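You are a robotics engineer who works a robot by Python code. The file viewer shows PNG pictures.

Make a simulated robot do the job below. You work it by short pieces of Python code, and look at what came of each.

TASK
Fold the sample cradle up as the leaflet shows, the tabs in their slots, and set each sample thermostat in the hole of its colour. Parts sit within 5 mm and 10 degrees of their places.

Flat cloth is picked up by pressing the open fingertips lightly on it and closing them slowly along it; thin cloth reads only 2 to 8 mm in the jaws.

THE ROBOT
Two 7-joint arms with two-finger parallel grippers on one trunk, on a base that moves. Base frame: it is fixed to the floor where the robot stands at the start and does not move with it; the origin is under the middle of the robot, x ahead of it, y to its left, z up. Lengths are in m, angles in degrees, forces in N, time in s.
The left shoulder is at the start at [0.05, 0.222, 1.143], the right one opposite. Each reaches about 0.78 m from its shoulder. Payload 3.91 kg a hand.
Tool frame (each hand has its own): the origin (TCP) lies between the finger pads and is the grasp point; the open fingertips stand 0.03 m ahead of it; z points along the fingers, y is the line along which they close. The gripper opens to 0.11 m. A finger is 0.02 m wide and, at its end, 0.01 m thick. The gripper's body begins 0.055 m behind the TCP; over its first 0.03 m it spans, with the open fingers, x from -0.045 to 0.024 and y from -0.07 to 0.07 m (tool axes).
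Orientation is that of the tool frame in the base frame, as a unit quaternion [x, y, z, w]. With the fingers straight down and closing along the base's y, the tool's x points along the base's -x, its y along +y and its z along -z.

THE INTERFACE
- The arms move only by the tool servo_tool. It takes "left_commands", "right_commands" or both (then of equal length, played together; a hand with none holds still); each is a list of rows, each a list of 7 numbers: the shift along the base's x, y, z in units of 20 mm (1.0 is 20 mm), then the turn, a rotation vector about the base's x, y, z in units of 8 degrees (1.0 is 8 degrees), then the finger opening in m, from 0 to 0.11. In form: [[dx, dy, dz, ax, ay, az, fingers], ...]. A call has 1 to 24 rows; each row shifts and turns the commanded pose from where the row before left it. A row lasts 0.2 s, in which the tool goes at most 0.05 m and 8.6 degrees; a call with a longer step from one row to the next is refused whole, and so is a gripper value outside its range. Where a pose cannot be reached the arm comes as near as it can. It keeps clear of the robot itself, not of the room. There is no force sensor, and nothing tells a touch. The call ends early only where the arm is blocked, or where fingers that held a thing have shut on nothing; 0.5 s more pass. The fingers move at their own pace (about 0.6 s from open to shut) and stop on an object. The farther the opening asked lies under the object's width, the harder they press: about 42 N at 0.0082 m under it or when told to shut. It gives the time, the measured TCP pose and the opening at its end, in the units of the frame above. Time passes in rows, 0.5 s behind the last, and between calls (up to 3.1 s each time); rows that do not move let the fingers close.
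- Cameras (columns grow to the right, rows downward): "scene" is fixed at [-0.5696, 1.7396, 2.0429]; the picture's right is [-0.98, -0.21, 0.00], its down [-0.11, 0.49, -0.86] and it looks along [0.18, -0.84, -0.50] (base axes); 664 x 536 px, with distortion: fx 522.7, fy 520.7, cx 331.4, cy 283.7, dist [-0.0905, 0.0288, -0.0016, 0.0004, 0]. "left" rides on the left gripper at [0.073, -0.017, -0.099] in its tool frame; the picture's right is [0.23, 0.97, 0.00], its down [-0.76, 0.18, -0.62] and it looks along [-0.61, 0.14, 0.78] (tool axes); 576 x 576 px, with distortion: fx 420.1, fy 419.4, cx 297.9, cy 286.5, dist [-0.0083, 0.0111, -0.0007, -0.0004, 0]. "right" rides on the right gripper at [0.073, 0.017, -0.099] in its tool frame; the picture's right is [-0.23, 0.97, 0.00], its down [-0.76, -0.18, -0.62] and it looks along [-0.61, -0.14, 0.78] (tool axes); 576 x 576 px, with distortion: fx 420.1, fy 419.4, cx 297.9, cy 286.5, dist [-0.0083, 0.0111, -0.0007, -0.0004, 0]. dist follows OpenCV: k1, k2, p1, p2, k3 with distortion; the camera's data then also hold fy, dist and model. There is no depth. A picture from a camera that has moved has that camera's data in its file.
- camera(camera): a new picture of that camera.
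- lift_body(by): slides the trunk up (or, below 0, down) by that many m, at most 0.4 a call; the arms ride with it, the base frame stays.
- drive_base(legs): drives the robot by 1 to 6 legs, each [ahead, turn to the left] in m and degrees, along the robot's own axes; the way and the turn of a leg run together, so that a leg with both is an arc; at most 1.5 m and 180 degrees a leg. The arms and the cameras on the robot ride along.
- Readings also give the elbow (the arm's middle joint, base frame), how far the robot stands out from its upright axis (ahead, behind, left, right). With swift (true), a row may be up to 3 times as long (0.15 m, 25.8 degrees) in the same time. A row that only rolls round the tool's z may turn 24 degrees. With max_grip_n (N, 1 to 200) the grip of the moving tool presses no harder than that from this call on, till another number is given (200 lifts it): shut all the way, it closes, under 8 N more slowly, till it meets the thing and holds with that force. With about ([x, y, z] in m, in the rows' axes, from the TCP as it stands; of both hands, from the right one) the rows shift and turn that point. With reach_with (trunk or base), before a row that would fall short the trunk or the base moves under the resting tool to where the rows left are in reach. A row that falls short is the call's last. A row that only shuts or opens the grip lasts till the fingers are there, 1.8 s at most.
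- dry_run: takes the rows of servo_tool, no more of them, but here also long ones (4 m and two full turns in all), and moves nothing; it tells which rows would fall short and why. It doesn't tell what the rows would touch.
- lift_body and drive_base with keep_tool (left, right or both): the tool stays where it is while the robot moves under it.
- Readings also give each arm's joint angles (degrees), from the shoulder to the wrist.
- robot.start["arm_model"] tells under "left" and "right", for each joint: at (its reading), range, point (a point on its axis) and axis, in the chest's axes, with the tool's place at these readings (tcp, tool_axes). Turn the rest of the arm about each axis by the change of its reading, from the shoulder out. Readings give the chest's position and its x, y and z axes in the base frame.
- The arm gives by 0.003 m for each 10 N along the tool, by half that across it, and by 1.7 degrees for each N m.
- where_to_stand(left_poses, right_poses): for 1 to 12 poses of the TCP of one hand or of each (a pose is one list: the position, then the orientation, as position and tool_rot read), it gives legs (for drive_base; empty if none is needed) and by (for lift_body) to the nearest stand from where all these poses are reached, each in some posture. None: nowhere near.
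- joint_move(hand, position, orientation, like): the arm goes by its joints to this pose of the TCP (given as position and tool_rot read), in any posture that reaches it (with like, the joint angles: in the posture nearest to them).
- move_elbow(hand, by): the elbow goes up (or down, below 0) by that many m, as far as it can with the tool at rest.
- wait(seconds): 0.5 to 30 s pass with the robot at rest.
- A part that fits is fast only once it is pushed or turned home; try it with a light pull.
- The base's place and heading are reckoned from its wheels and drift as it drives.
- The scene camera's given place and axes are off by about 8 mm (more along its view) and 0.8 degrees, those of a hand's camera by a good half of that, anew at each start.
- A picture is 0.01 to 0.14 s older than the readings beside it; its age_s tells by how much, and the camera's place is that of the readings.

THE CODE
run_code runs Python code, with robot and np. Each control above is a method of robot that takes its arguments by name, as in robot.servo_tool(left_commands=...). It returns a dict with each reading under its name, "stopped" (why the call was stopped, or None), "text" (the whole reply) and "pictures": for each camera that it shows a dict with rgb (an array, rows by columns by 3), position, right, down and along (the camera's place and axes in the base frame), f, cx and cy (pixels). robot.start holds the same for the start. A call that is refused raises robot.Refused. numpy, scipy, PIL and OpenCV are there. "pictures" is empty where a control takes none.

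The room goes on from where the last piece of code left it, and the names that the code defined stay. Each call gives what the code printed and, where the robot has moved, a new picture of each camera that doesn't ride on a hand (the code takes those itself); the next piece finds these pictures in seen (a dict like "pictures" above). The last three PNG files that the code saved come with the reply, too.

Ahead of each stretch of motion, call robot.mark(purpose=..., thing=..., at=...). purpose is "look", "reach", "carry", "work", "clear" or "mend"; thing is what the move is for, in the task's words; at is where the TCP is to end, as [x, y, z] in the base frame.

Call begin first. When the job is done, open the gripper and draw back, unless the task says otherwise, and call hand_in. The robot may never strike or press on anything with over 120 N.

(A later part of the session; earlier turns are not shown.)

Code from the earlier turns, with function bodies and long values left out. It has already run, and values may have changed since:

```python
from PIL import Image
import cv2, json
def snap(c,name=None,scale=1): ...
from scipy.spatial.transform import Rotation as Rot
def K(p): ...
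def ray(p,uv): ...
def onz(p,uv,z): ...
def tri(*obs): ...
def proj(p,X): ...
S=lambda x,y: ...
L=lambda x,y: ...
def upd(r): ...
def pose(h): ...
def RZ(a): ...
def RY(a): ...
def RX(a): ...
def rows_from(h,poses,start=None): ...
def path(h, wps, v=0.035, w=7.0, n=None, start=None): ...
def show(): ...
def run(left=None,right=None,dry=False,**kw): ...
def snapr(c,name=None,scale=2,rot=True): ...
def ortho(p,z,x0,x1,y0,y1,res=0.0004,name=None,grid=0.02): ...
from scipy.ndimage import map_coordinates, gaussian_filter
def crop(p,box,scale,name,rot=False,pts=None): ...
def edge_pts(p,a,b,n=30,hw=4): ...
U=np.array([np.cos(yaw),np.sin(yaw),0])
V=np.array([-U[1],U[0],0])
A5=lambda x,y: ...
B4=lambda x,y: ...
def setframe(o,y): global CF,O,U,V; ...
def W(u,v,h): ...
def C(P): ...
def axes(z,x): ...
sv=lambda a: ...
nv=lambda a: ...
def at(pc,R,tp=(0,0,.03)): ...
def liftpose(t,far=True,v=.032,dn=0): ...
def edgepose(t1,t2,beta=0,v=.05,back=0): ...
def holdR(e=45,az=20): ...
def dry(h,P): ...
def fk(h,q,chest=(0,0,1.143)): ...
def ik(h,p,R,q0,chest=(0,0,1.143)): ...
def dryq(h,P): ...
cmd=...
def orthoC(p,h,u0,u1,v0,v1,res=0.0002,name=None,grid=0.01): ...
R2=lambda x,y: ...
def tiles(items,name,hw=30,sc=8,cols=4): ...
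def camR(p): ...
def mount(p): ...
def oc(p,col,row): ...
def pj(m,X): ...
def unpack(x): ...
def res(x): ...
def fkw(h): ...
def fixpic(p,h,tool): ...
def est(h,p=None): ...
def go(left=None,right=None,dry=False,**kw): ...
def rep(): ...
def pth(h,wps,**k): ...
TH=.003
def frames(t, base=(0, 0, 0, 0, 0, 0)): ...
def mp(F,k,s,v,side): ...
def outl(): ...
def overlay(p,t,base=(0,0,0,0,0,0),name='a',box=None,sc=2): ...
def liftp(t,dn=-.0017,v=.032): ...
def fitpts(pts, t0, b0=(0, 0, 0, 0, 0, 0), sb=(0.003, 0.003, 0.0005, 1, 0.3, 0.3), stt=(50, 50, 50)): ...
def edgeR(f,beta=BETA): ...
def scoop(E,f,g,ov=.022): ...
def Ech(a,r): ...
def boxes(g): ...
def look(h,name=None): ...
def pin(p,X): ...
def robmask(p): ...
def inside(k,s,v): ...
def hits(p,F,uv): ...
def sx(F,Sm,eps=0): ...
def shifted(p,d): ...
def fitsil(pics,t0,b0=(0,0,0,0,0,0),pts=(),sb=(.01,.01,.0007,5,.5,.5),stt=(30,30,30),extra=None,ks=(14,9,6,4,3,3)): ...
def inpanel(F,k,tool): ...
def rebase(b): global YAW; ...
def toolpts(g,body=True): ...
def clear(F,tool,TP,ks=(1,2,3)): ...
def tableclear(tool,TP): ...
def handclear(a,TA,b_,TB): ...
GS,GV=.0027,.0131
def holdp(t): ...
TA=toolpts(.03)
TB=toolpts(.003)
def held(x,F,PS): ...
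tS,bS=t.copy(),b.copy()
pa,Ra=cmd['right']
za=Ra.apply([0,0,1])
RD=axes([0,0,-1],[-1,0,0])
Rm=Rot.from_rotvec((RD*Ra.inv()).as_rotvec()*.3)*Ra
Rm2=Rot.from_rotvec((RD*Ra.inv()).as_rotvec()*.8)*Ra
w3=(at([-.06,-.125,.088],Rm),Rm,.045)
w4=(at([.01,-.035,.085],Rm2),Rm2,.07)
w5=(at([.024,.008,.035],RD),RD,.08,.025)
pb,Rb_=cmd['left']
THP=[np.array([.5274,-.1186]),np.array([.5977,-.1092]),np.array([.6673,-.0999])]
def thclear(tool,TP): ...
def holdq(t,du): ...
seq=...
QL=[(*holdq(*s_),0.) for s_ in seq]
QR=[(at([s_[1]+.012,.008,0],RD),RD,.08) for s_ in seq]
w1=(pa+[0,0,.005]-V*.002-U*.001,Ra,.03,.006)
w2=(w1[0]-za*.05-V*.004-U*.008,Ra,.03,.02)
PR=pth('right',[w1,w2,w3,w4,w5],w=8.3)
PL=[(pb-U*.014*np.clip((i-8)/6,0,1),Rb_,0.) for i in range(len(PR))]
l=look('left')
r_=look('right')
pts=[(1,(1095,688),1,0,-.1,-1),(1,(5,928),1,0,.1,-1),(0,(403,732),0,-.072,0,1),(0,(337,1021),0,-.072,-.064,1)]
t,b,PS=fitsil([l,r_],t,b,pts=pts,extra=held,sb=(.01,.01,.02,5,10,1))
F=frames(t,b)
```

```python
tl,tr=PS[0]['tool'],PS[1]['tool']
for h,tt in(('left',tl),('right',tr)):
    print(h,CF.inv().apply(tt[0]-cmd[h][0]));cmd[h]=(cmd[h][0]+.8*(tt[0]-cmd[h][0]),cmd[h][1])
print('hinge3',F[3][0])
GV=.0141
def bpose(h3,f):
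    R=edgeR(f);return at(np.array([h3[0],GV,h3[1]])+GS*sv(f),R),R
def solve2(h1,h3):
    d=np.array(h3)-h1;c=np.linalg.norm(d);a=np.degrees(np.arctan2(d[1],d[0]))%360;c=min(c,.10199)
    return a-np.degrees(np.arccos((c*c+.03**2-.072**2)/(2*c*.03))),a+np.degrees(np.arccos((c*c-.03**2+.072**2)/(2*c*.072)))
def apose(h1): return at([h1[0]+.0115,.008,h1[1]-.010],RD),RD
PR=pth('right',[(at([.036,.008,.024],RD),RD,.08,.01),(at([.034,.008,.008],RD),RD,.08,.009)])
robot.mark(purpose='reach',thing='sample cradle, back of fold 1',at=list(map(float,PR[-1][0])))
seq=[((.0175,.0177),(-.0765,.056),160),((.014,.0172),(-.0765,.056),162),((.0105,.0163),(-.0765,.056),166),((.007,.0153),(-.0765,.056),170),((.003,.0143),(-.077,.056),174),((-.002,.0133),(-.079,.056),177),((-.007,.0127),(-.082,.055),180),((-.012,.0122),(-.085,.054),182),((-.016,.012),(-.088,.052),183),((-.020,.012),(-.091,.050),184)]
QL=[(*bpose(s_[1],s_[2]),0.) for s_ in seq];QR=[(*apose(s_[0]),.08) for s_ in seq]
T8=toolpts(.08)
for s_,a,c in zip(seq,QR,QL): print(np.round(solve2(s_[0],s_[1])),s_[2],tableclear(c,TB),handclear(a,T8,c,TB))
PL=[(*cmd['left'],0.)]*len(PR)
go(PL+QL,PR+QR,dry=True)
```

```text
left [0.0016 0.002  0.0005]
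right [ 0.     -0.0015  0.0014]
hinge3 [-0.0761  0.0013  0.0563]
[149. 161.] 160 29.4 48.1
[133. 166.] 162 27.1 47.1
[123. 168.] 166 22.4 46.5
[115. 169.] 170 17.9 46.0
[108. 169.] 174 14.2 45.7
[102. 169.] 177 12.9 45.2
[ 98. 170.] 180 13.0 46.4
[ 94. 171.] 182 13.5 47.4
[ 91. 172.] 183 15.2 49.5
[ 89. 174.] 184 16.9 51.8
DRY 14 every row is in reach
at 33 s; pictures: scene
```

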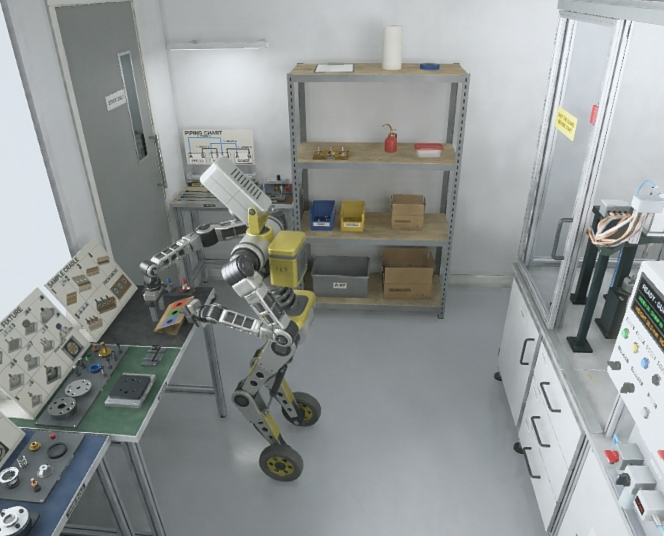

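```python
robot.mark(purpose='work',thing='sample cradle, fold 2',at=list(map(float,QR[-1][0])))
go(PL+QL,PR+QR)
l=look('left');r_=look('right')
def ontable(x,F,PS): return np.array([C(mp(F,0,-.092,0,-1))[2]/.001])
def ex(x,F,PS): return np.r_[held(x,F,PS),ontable(x,F,PS)]
t,b,PS=fitsil([l,r_],(84,83,10),(-.02,0,.0105,0,6.5,0),extra=ex,sb=(.01,.01,.02,5,10,1),ks=(25,18,12,9,6,4,3,3))
overlay(PS[0],t,b,'left');overlay(PS[1],t,b,'right');print(inpanel(frames(t,b),3,PS[0]['tool']))
def scene(name='c'):
    p=robot.camera(camera='scene')['pictures']['scene'];Image.fromarray(p['rgb'][265:355,130:230]).resize((1000,900),Image.BICUBIC).save(name+'.png');return p
scene();
```

```text
left tipC [-96.1  13.7  48.8] err [array([-3.3,  0. , -0.7]), array([-1.5, -0.8, -1.2])] rot [-0.2  0.4 -0.1] g 0.0022 [-34.4, 21.2, -22.1, 120.4, -140.5, -15.2, -127.0]
right tipC [-6.3  6.9  1. ] err [array([ 1. , -1.1, -1.4]), array([ 2.7, -1.5, -0.6])] rot [ 0.4 -0.6 -0.4] g 0.0802 [79.2, -11.8, -100.5, 56.9, -94.9, 76.8, -118.9]
t 36.4 [0.0607, 0.0001, 1.1433]
t [95.7 72.1  8.6] +- [4.7 5.8 1.9] base [-16.2  -1.   11.8] [-0.46  7.21  0.11] cam [-0.2  0.  -0.3  0.2 -0.   0.1] n [54, 26] med 0.21
[ 0.0017  0.0141 -0.0002]
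at 36 s; pictures: scene, left.png, right.png, c.png
```

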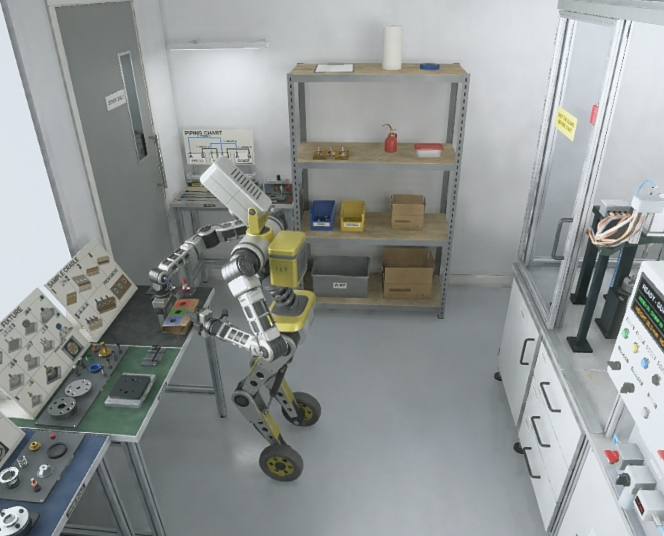

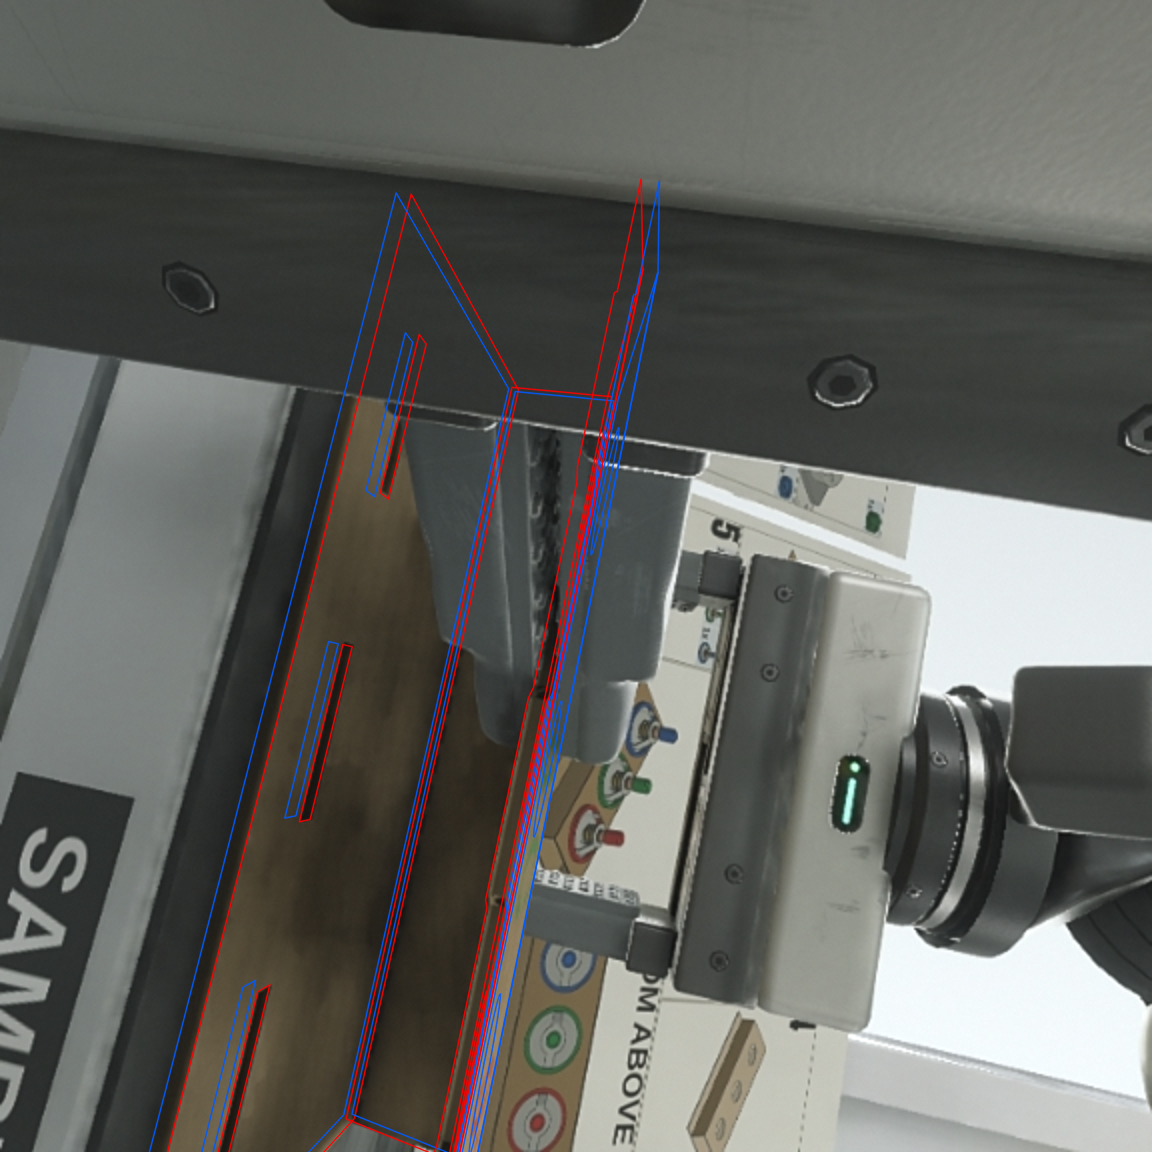

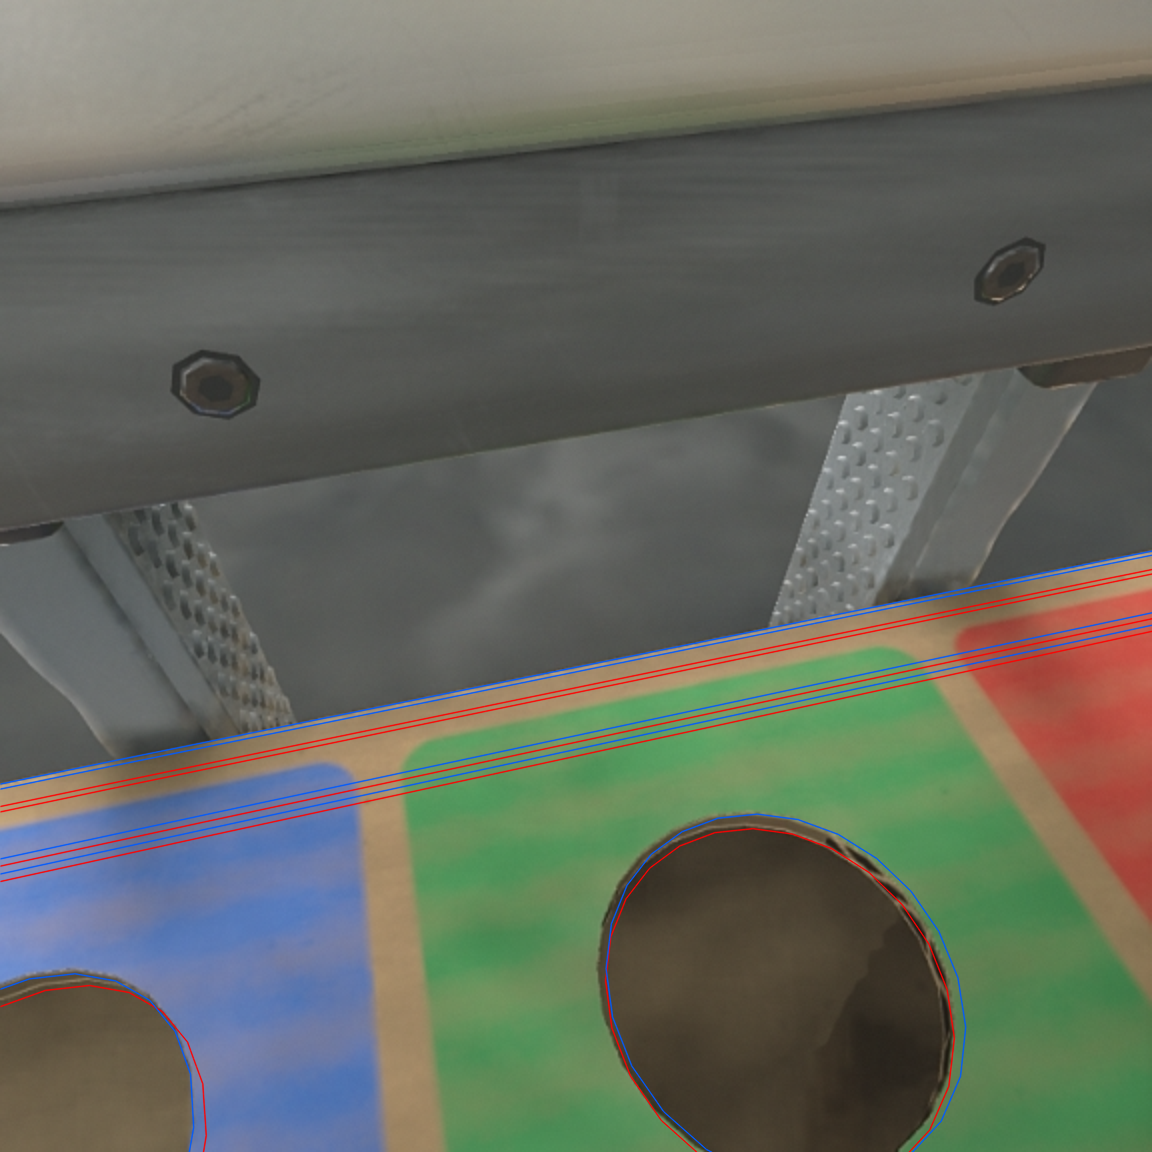

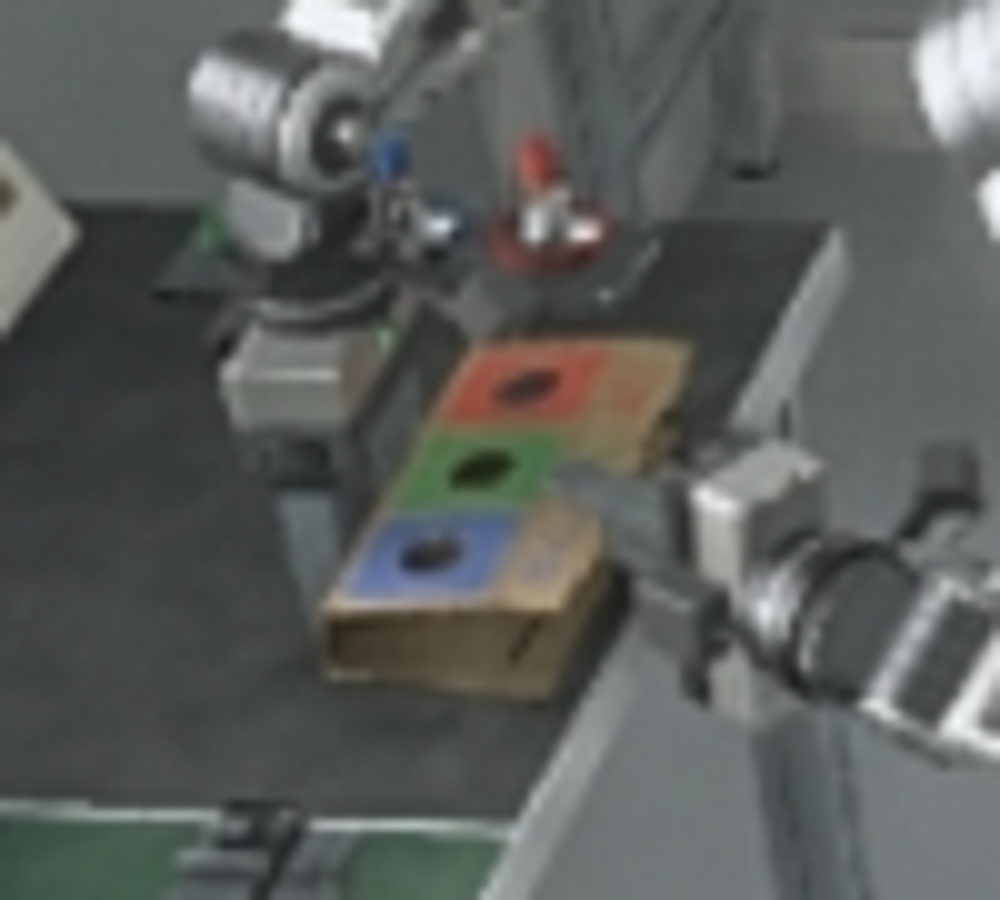

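```python
r=robot.camera(camera='right');print(r['text'])
def holepts(p,F,vc,hw=8):
    a=p['rgb'].astype(float);col={-1:a[...,0]-a[...,1],0:a[...,1]-a[...,0],1:a[...,2]-a[...,0]}[int(round(vc/.064))];col=gaussian_filter(col,.5);m=robmask(p)
    an=np.linspace(0,2*np.pi,40,endpoint=False);uv=proj(p,mp(F,2,.036+.015*np.cos(an),vc+.015*np.sin(an),-1));c=uv.mean(0);out=[]
    for q in uv:
        if q.min()<3 or q.max()>572 or m[int(q[1]),int(q[0])]: continue
        n=(q-c)/np.linalg.norm(q-c);s=np.arange(-hw,hw,.25);pr_=map_coordinates(col,[q[1]+s*n[1],q[0]+s*n[0]],order=1,mode='nearest');g=np.gradient(pr_)
        if g.max()<1.2: continue
        w=np.clip(g-.5*g.max(),0,None)*(np.abs(s-s[g.argmax()])<1.5);out.append(q+n*(w@s)/w.sum())
    return np.array(out)
def holeres(p,F,vc,pts):
    if len(pts)==0: return np.zeros(0)
    n_=cv2.undistortPoints(pts[:,None],K(p),np.array(p['dist']))[:,0];D=CF.inv().apply(np.outer(n_[:,0],p['right'])+np.outer(n_[:,1],p['down'])+p['along']);c=C(p['position'])
    o,s,n,v=F[2];X=c+D*(((o-n*TH/2-c)@n)/(D@n))[:,None]-o;e=(np.hypot(X@s-.036,X@v-vc)-.015)/.0003;return .7*np.sign(e)*np.sqrt(np.log1p(e*e))
F=frames(t,b);HP={vc:holepts(PS[1],F,vc) for vc in(0,.064)}
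def ex2(x,F,PS): return np.r_[ex(x,F,PS),np.concatenate([holeres(PS[1],F,vc,q) for vc,q in HP.items()])]
t,b,PS=fitsil([l,r_],t,b,pts=[(0,(326,733),0,-.072,0,1)],extra=ex2,sb=(.01,.01,.02,5,10,1),ks=(6,4,3,3))
F=frames(t,b);print([f[0] for f in F],C(PS[1]['tool'][0]+PS[1]['tool'][1].apply([.01,0,.02])),inpanel(F,3,PS[0]['tool']))
def bright(p,g=.55):
    q=dict(p);q['rgb']=(255*(p['rgb']/255.)**g).astype(np.uint8);return q
overlay(bright(PS[0]),t,b,'a',(140,850,640,1152),6);overlay(PS[1],t,b,'b',(0,500,1152,1152),3)
Image.fromarray(np.clip(l['rgb'][::-1,::-1][425:576,70:320]*2.2,0,255).astype(np.uint8)).resize((1500,906),Image.BICUBIC).save('c.png')
```

```text
taken
t [97.  70.4  9. ] +- [3.5 4.2 1.8] base [-15.2  -1.   11.3] [-0.51  7.06  0.03] cam [-0.   0.4 -0.3  0.  -0.4  0.3] n [54, 24] med 0.18
[array([-0.0154, -0.001 ,  0.0127]), array([-0.0154, -0.001 ,  0.0127]), array([-0.0227, -0.0009,  0.0418]), array([-0.0943, -0.0003,  0.0487])] [-0.0172  0.0068  0.0113] [ 0.0021  0.0143 -0.0003]
at 36 s; pictures: a.png, b.png, c.png
```

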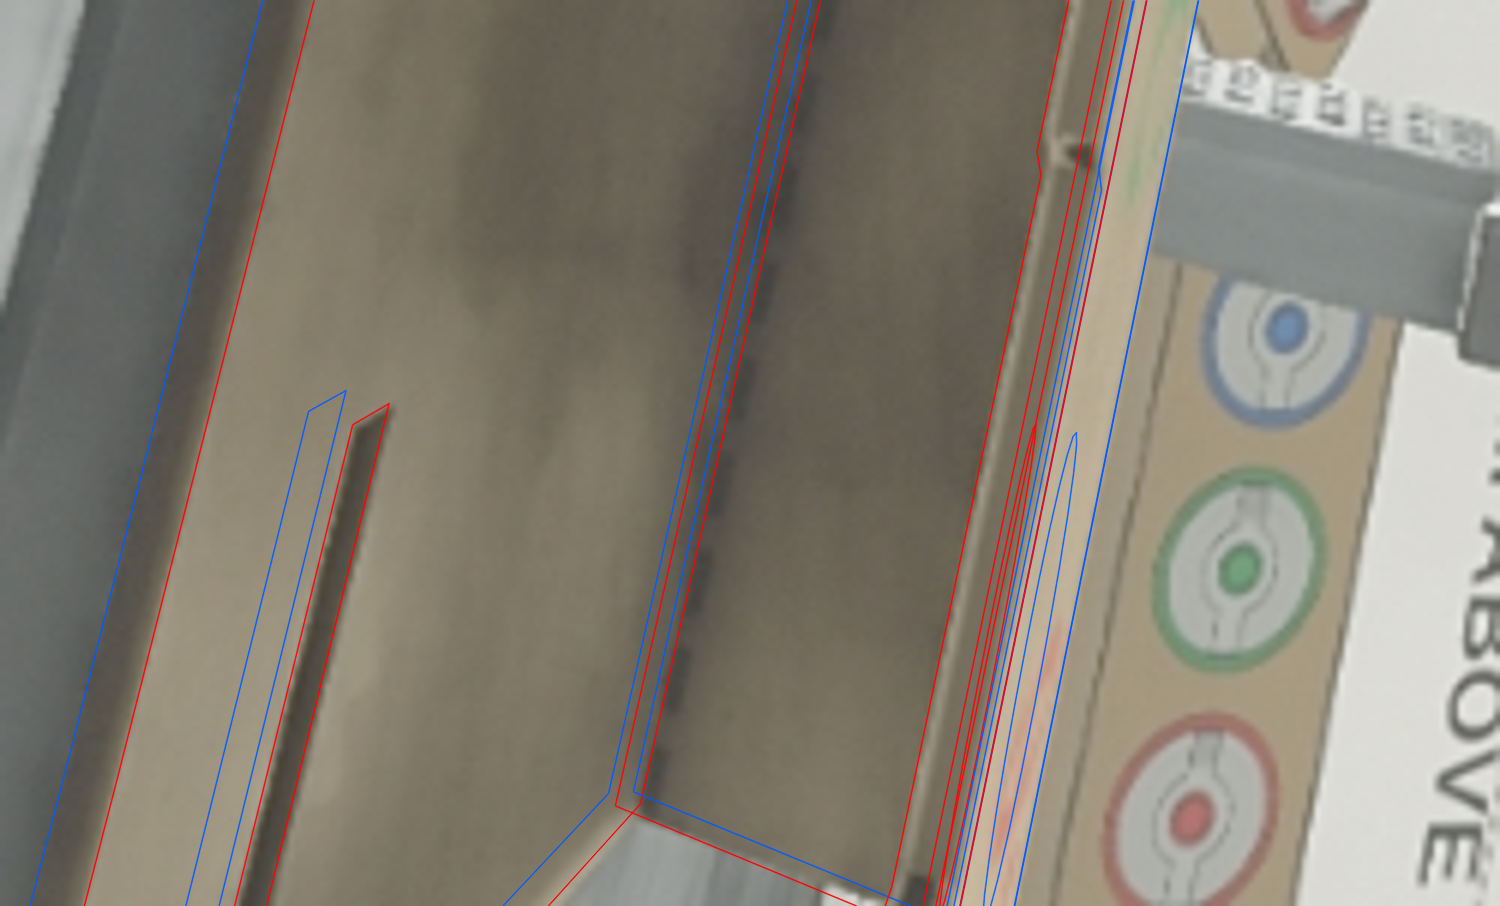

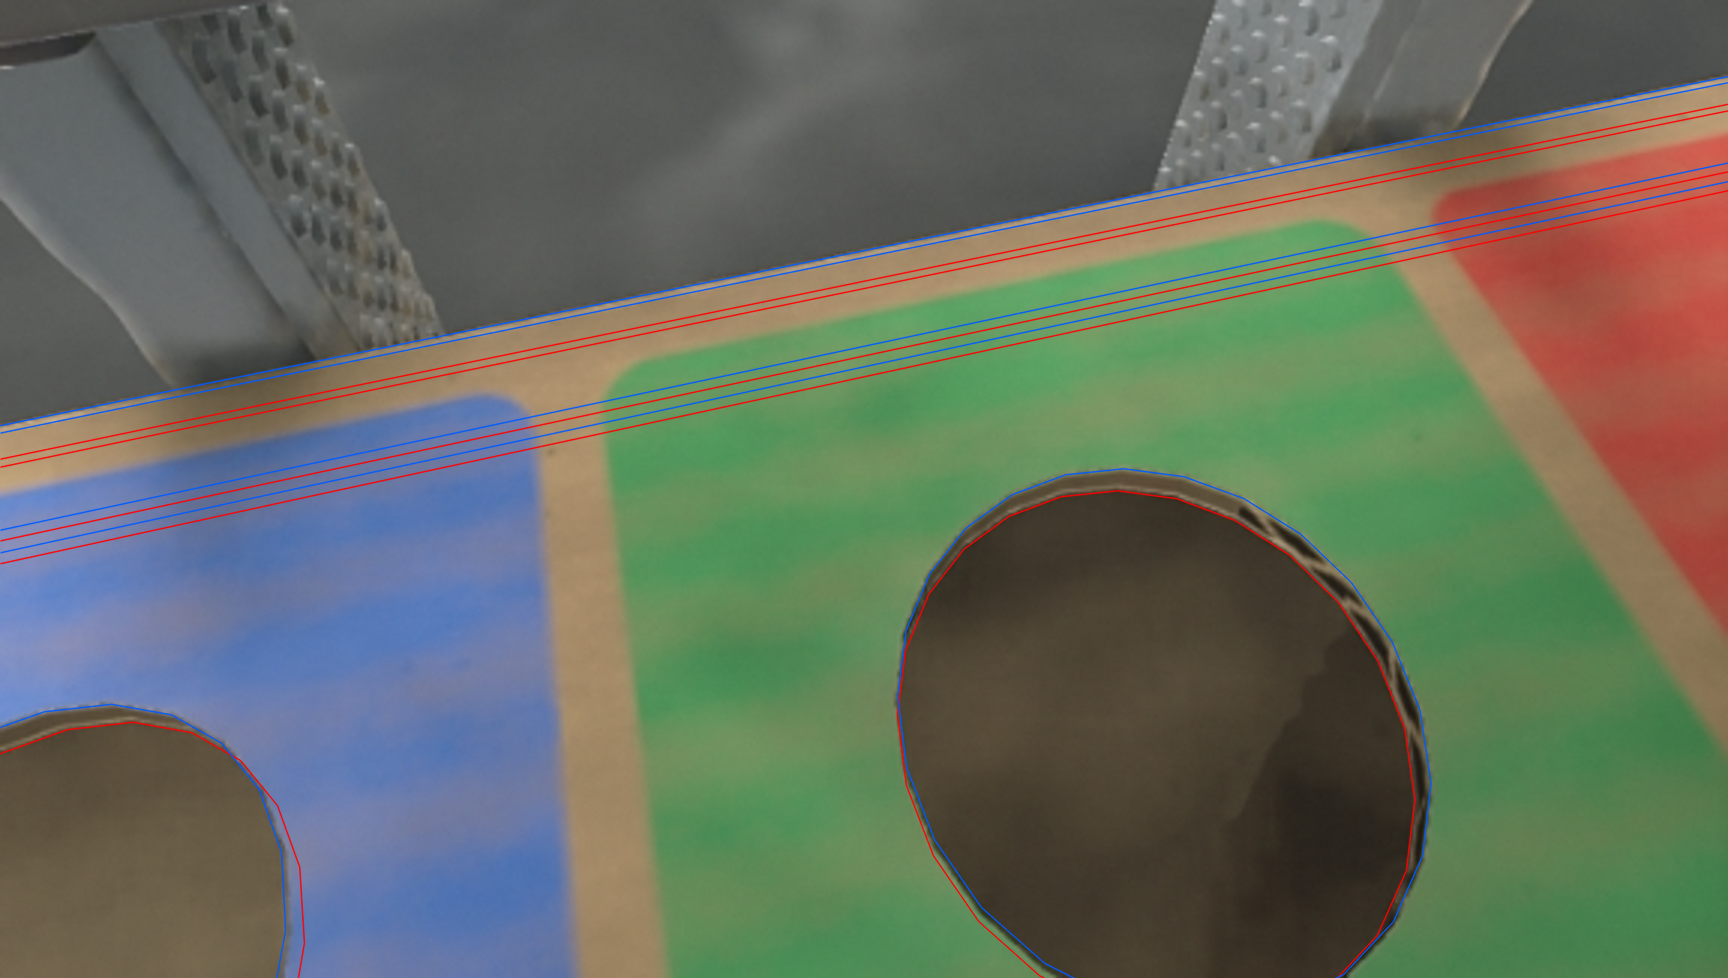

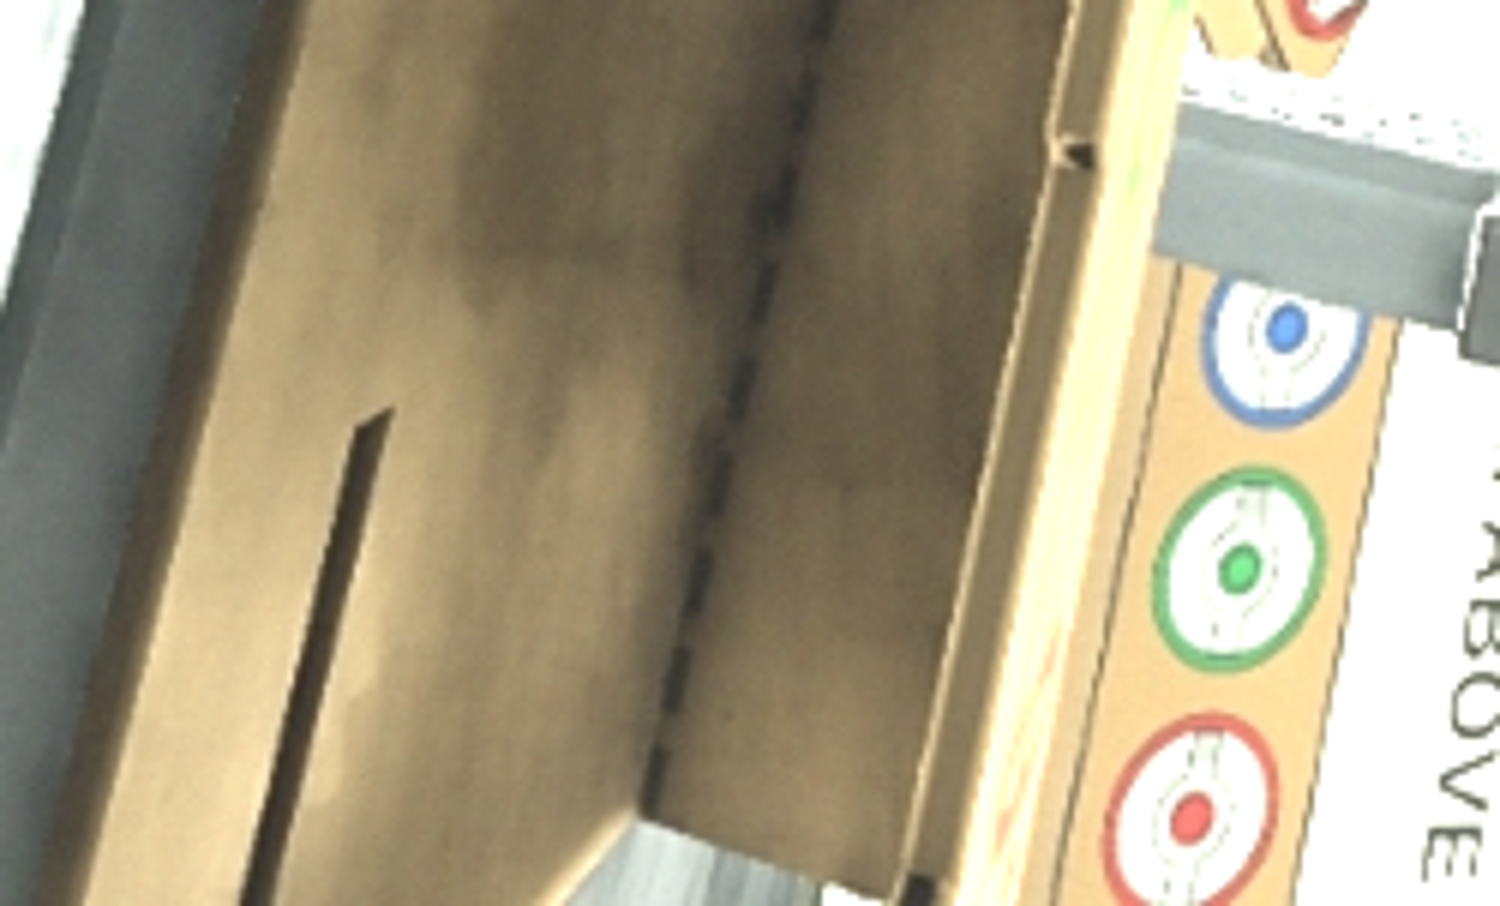

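```python
tS,bS=t.copy(),b.copy();lS,rS=PS
pa,Ra=cmd['right']
RQ=axes([0,0,-1],[0,1,0])
P0=[(pa-U*.003,RD,.08),(pa-U*.006,RD,.08),(pa-U*.007,RD,.08)]
Rm=Rot.from_rotvec((RQ*RD.inv()).as_rotvec()*.12)*RD
P1=path('right',[(at([.008,.008,.005],RD),RD,.08,.008),(at([.026,.008,.024],RD),RD,.08,.014),(at([.024,.006,.06],Rm),Rm,.07,.02),(at([-.027,0,.068],RQ),RQ,.054)],w=8.4,start=P0[-1][:2])
for a in P1: print(clear(frames((130,25,3),np.array([.004,0,.034,0,22,0])),a,toolpts(a[2])),clear(frames(tS,bS),a,toolpts(a[2])),handclear(a,toolpts(a[2]),cmd['left'],TB))
go(None,P0+P1+[(at([-.034,0,.02],RQ),RQ,.03),(at([-.012,0,.008],RQ),RQ,.03)],dry=True)
```

```text
[-1.5  5.3 63.3] [-1.5  4.3 67.8] 52.8
[-1.3 13.2 64.3] [ 3.6 12.1 68.7] 54.5
[-1.1 21.  65.3] [11.4 20.  69.8] 57.3
[ 2.9 30.  75.7] [20.4 29.  80. ] 68.2
[11.9 39.  86.8] [31.2 38.  91. ] 78.9
[  8.3  33.6 103.6] [ 31.1  33.5 105.2] 96.6
[ 21.3  30.1 100.8] [ 32.6  33.1 101. ] 106.4
[17.1 20.7 90.4] [25.  25.1 90.6] 99.3
[13.2 13.5 80.6] [20.6 20.  80.9] 90.3
[11.6 11.4 71.7] [20.2 18.9 72. ] 80.9
[12.4 11.7 63.5] [21.  18.9 63.9] 71.4
[13.2 12.1 56.3] [21.8 19.  56.8] 62.5
[14.8 12.6 49.9] [23.3 19.1 50.6] 54.2
[19.2 13.1 44.5] [26.2 19.4 45.4] 46.7
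[24.8 13.6 40. ] [30.4 19.7 41.1] 40.0
[27.  14.2 36.4] [35.1 20.1 37.7] 34.1
[25.7 14.9 33.7] [33.3 20.6 35.2] 29.2
DRY 22 every row is in reach
at 36 s; pictures: scene
```

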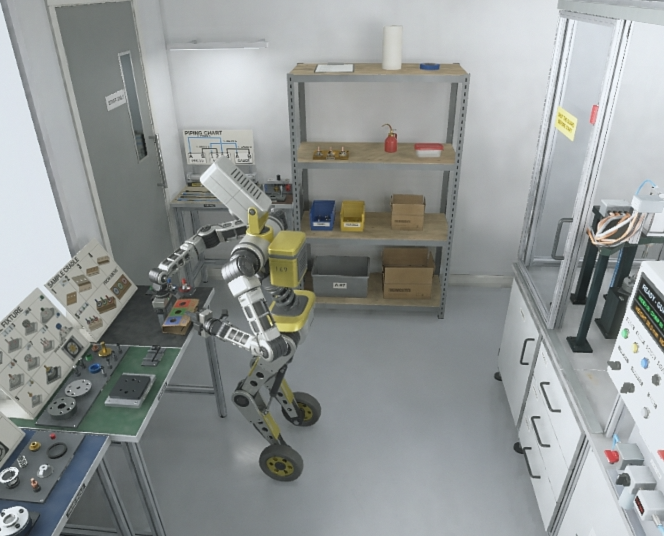

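```python
robot.mark(purpose='work',thing='sample cradle, fold 2',at=list(map(float,P0[-1][0])))
go(None,P0)
l8=look('left');r8=look('right')
robot.mark(purpose='reach',thing='sample cradle, top and back wall',at=list(map(float,P1[-1][0])))
go(None,P1)
l=look('left');r_=look('right');scene();
```

```text
left tipC [-97.9  13.9  48.2] err [array([-5.3,  0.4, -1.7]), array([-3. , -0.5, -1.3])] rot [-0.1  0.4 -0.2] g 0.0022 [-34.6, 21.5, -22.2, 120.5, -140.5, -15.4, -127.0]
right tipC [-11.2   6.7   3. ] err [array([ 3. , -1.5,  0.6]), array([ 4.9, -1.3,  1.3])] rot [ 0.3 -0.7 -0.6] g 0.0802 [79.5, -11.1, -100.5, 59.0, -95.1, 76.9, -117.3]
t 37.3 [0.0607, 0.0001, 1.1433]
left tipC [-93.4  13.4  49.4] err [array([-0.2, -0.8, -0.6]), array([ 0.7, -0.6, -0.2])] rot [-0.2  0.1 -0.1] g 0.0019 [-34.0, 21.2, -22.0, 120.3, -140.5, -15.1, -127.0]
right tipC [-25.8   0.6  67.3] err [array([ 0.7,  0.9, -1.3]), array([ 1.2,  0.4, -0.2])] rot [-0.1 -0.5 -0.1] g 0.0543 [86.3, -6.9, -96.3, 69.6, -91.9, 83.1, -22.6]
t 41.1 [0.0606, 0.0001, 1.1433]
at 41 s; pictures: scene, left.png, right.png, c.png
```

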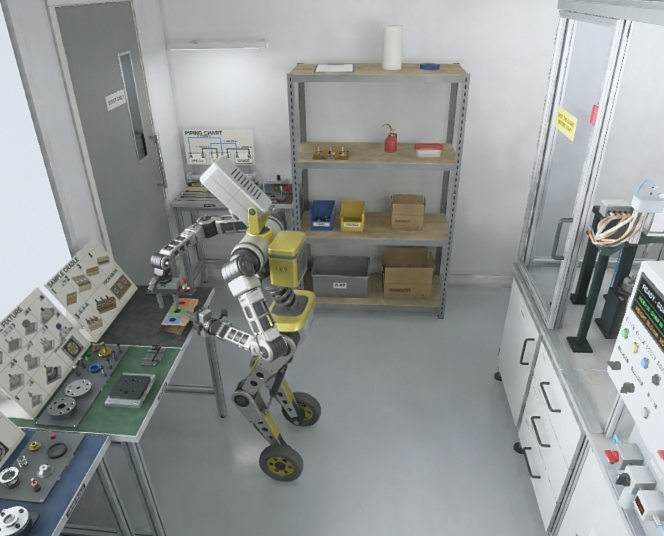

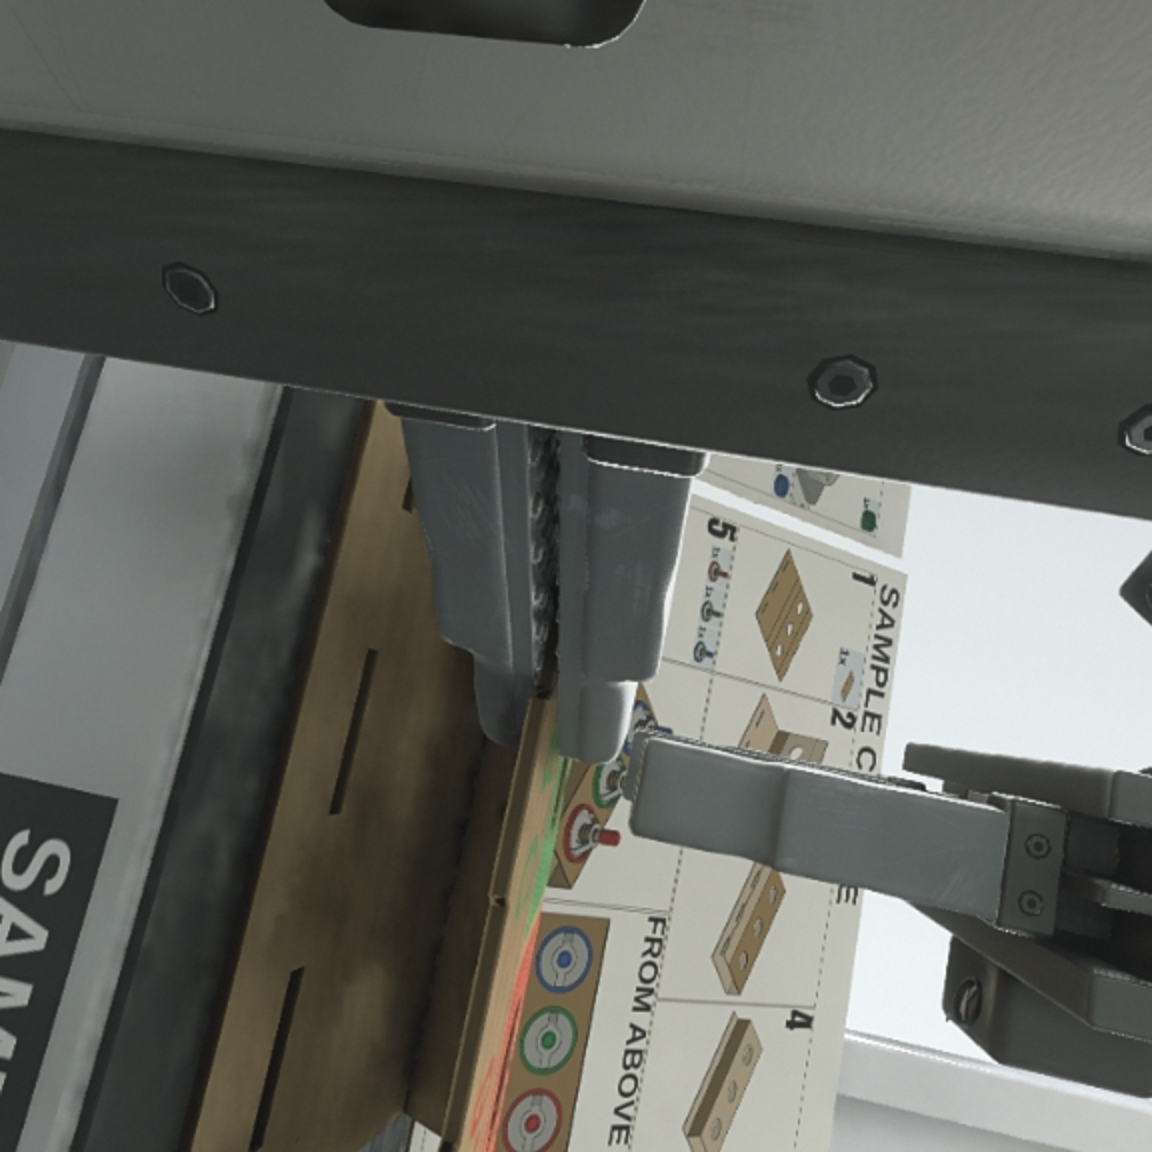

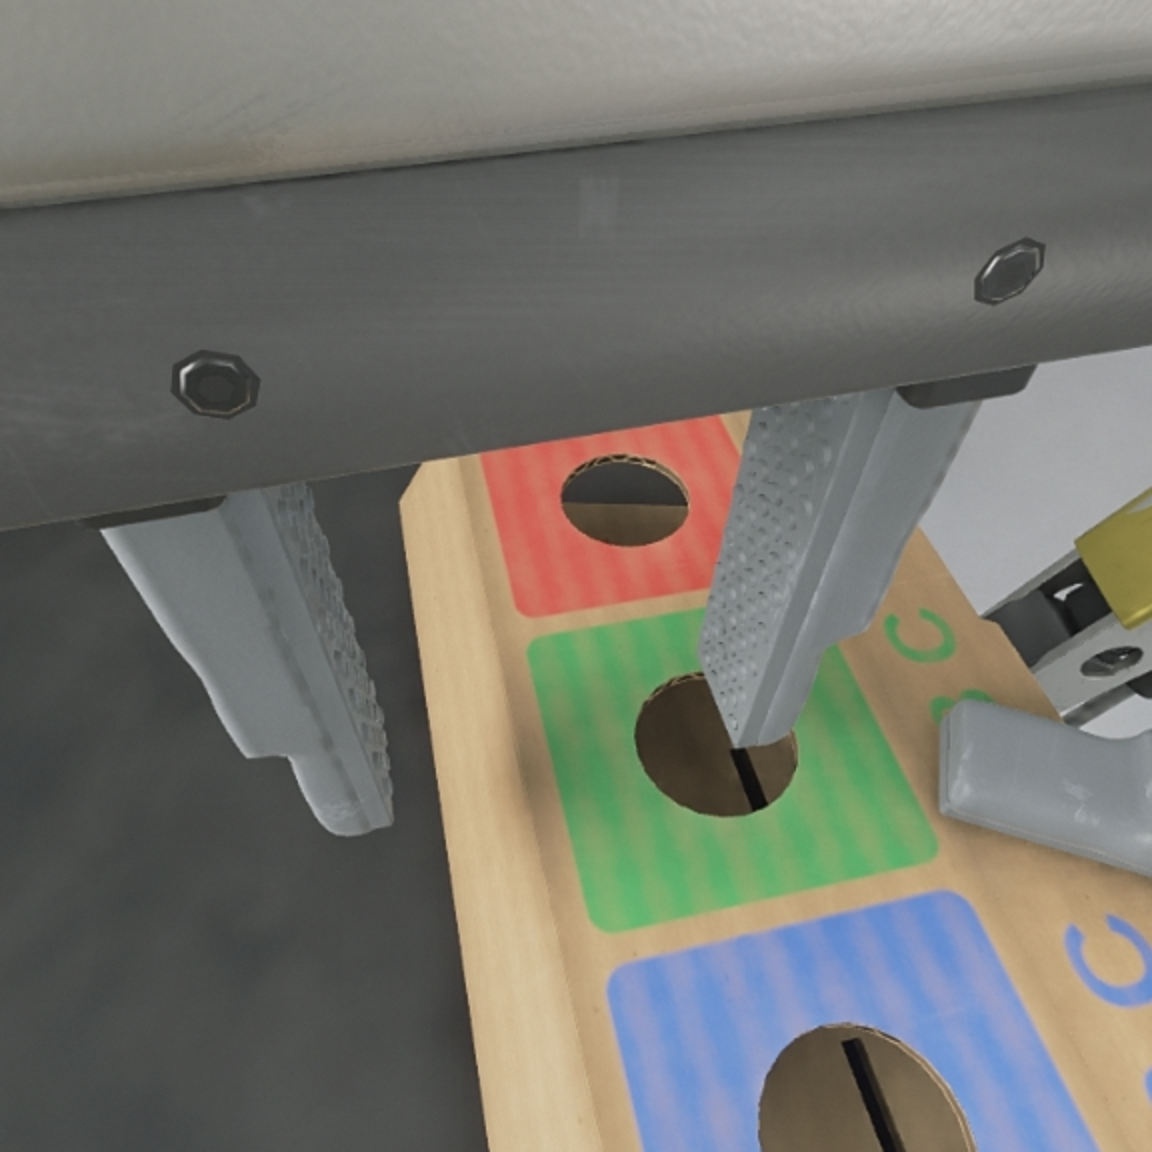

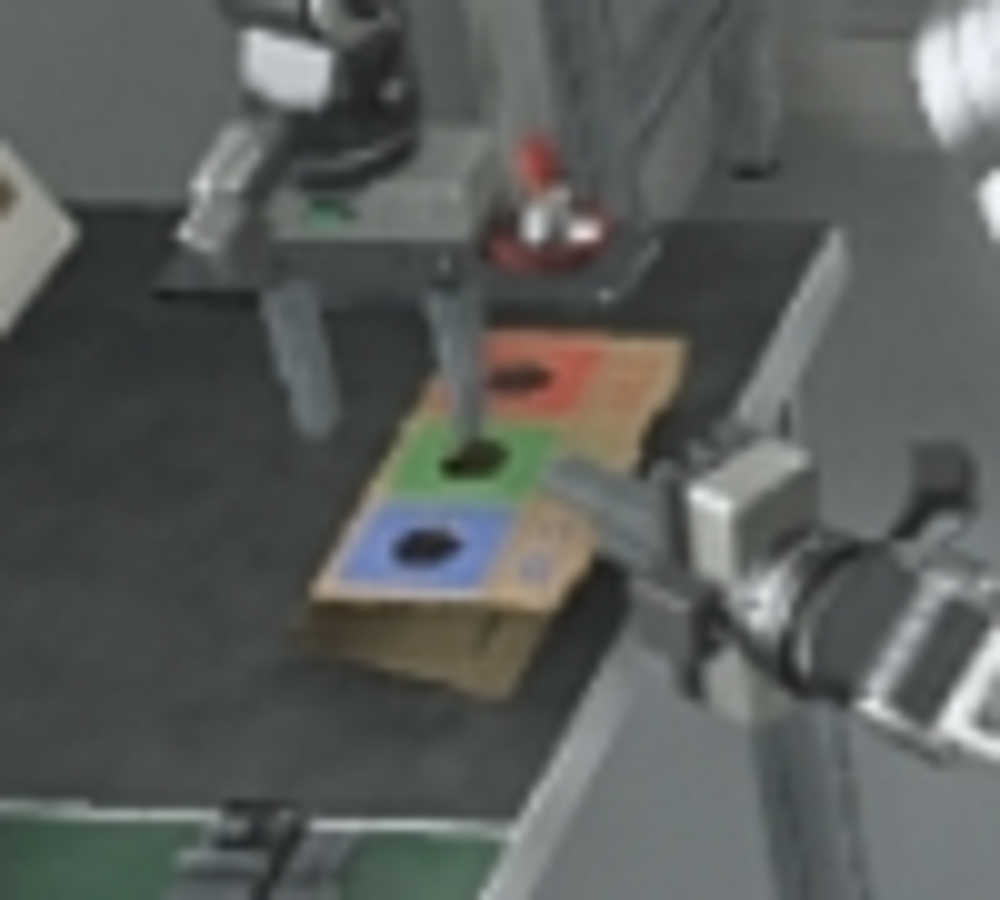

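```python
pts=[(1,(400,502),1,0,-.1,-1),(1,(625,500),2,.036,-.064,-1),(1,(717,744),2,.036,0,-1),(0,(353,731),0,-.072,0,1)]
t,b=fitpts([([l,r_][p[0]],*p[1:]) for p in pts],(115,52,1),(-.002,0,.027,0,17,0),sb=(.01,.01,.02,5,10,1),stt=(10,10,5))
F=frames(t,b);HP={vc:holepts(r_,F,vc) for vc in(-.064,0,.064)}
t,b,PS=fitsil([l,r_],t,b,pts=[pts[0],pts[3]],extra=lambda x,F,PS:np.r_[held(x,F,PS),np.concatenate([holeres(PS[1],F,vc,q) for vc,q in HP.items()])],sb=(.01,.01,.02,5,10,1))
F=frames(t,b);print([f[0] for f in F],inpanel(F,3,PS[0]['tool']),C(mp(F,0,-.092,0,-1)))
overlay(bright(PS[0]),t,b,'a',(140,600,700,1152),4);overlay(PS[1],t,b,'b',(300,400,1152,1152),3)
Image.fromarray(np.vstack([np.clip(q['rgb'][::-1,::-1][425:576,70:320]*2.2,0,255).astype(np.uint8) for q in(lS,l8)])).resize((1000,1208),Image.BICUBIC).save('c.png')
t9,b9,PS9=t,b,PS
F8=frames(tS,bS-[.002,0,0,0,0,0]);HP={vc:holepts(r8,F8,vc,12) for vc in(0,.064)}
t8,b8,P8=fitsil([l8,r8],tS+[-6,6,0],bS-[.005,0,0,0,0,0],extra=ex2,sb=(.01,.01,.02,5,10,1));F8=frames(t8,b8);print([f[0] for f in F8],C(P8[1]['tool'][0]+P8[1]['tool'][1].apply([.01,0,.02])))
```

```text
t [110.5  59.5   1. ] base [-5.1 -1.1 20.6] [-0.61 11.21 -0.88] res [ 0.2 -0.1 -0.3 -0.2  0.1  0.4 -0.   0.2]
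t [107.5  58.2   3.6] +- [0.5 0.6 1.1] base [-3.7 -1.2 23.7] [-1.1  15.    0.01] cam [-0.2  0.5 -0.8  0.2 -0.5  0.8] n [48, 110] med 0.31
[array([-0.0041, -0.0012,  0.0251]), array([-0.0041, -0.0012,  0.0251]), array([-0.0202, -0.0009,  0.0504]), array([-0.0922,  0.0005,  0.0494])] [ 0.0022  0.0134 -0.    ] [-0.0926  0.0005 -0.0001]
t [87.9 80.7  7. ] +- [3.8 4.5 1.8] base [-21.1  -0.9  12.7] [-0.69  7.93  0.03] cam [-0.1 -0.   0.2  0.1  0.  -0.2] n [52, 25] med 0.23
[array([-0.0213, -0.0009,  0.0142]), array([-0.0213, -0.0009,  0.0142]), array([-0.0243, -0.0008,  0.044 ]), array([-0.0962,  0.    ,  0.0483])] [-0.0214  0.0069  0.0128]
at 41 s; pictures: a.png, b.png, c.png
```

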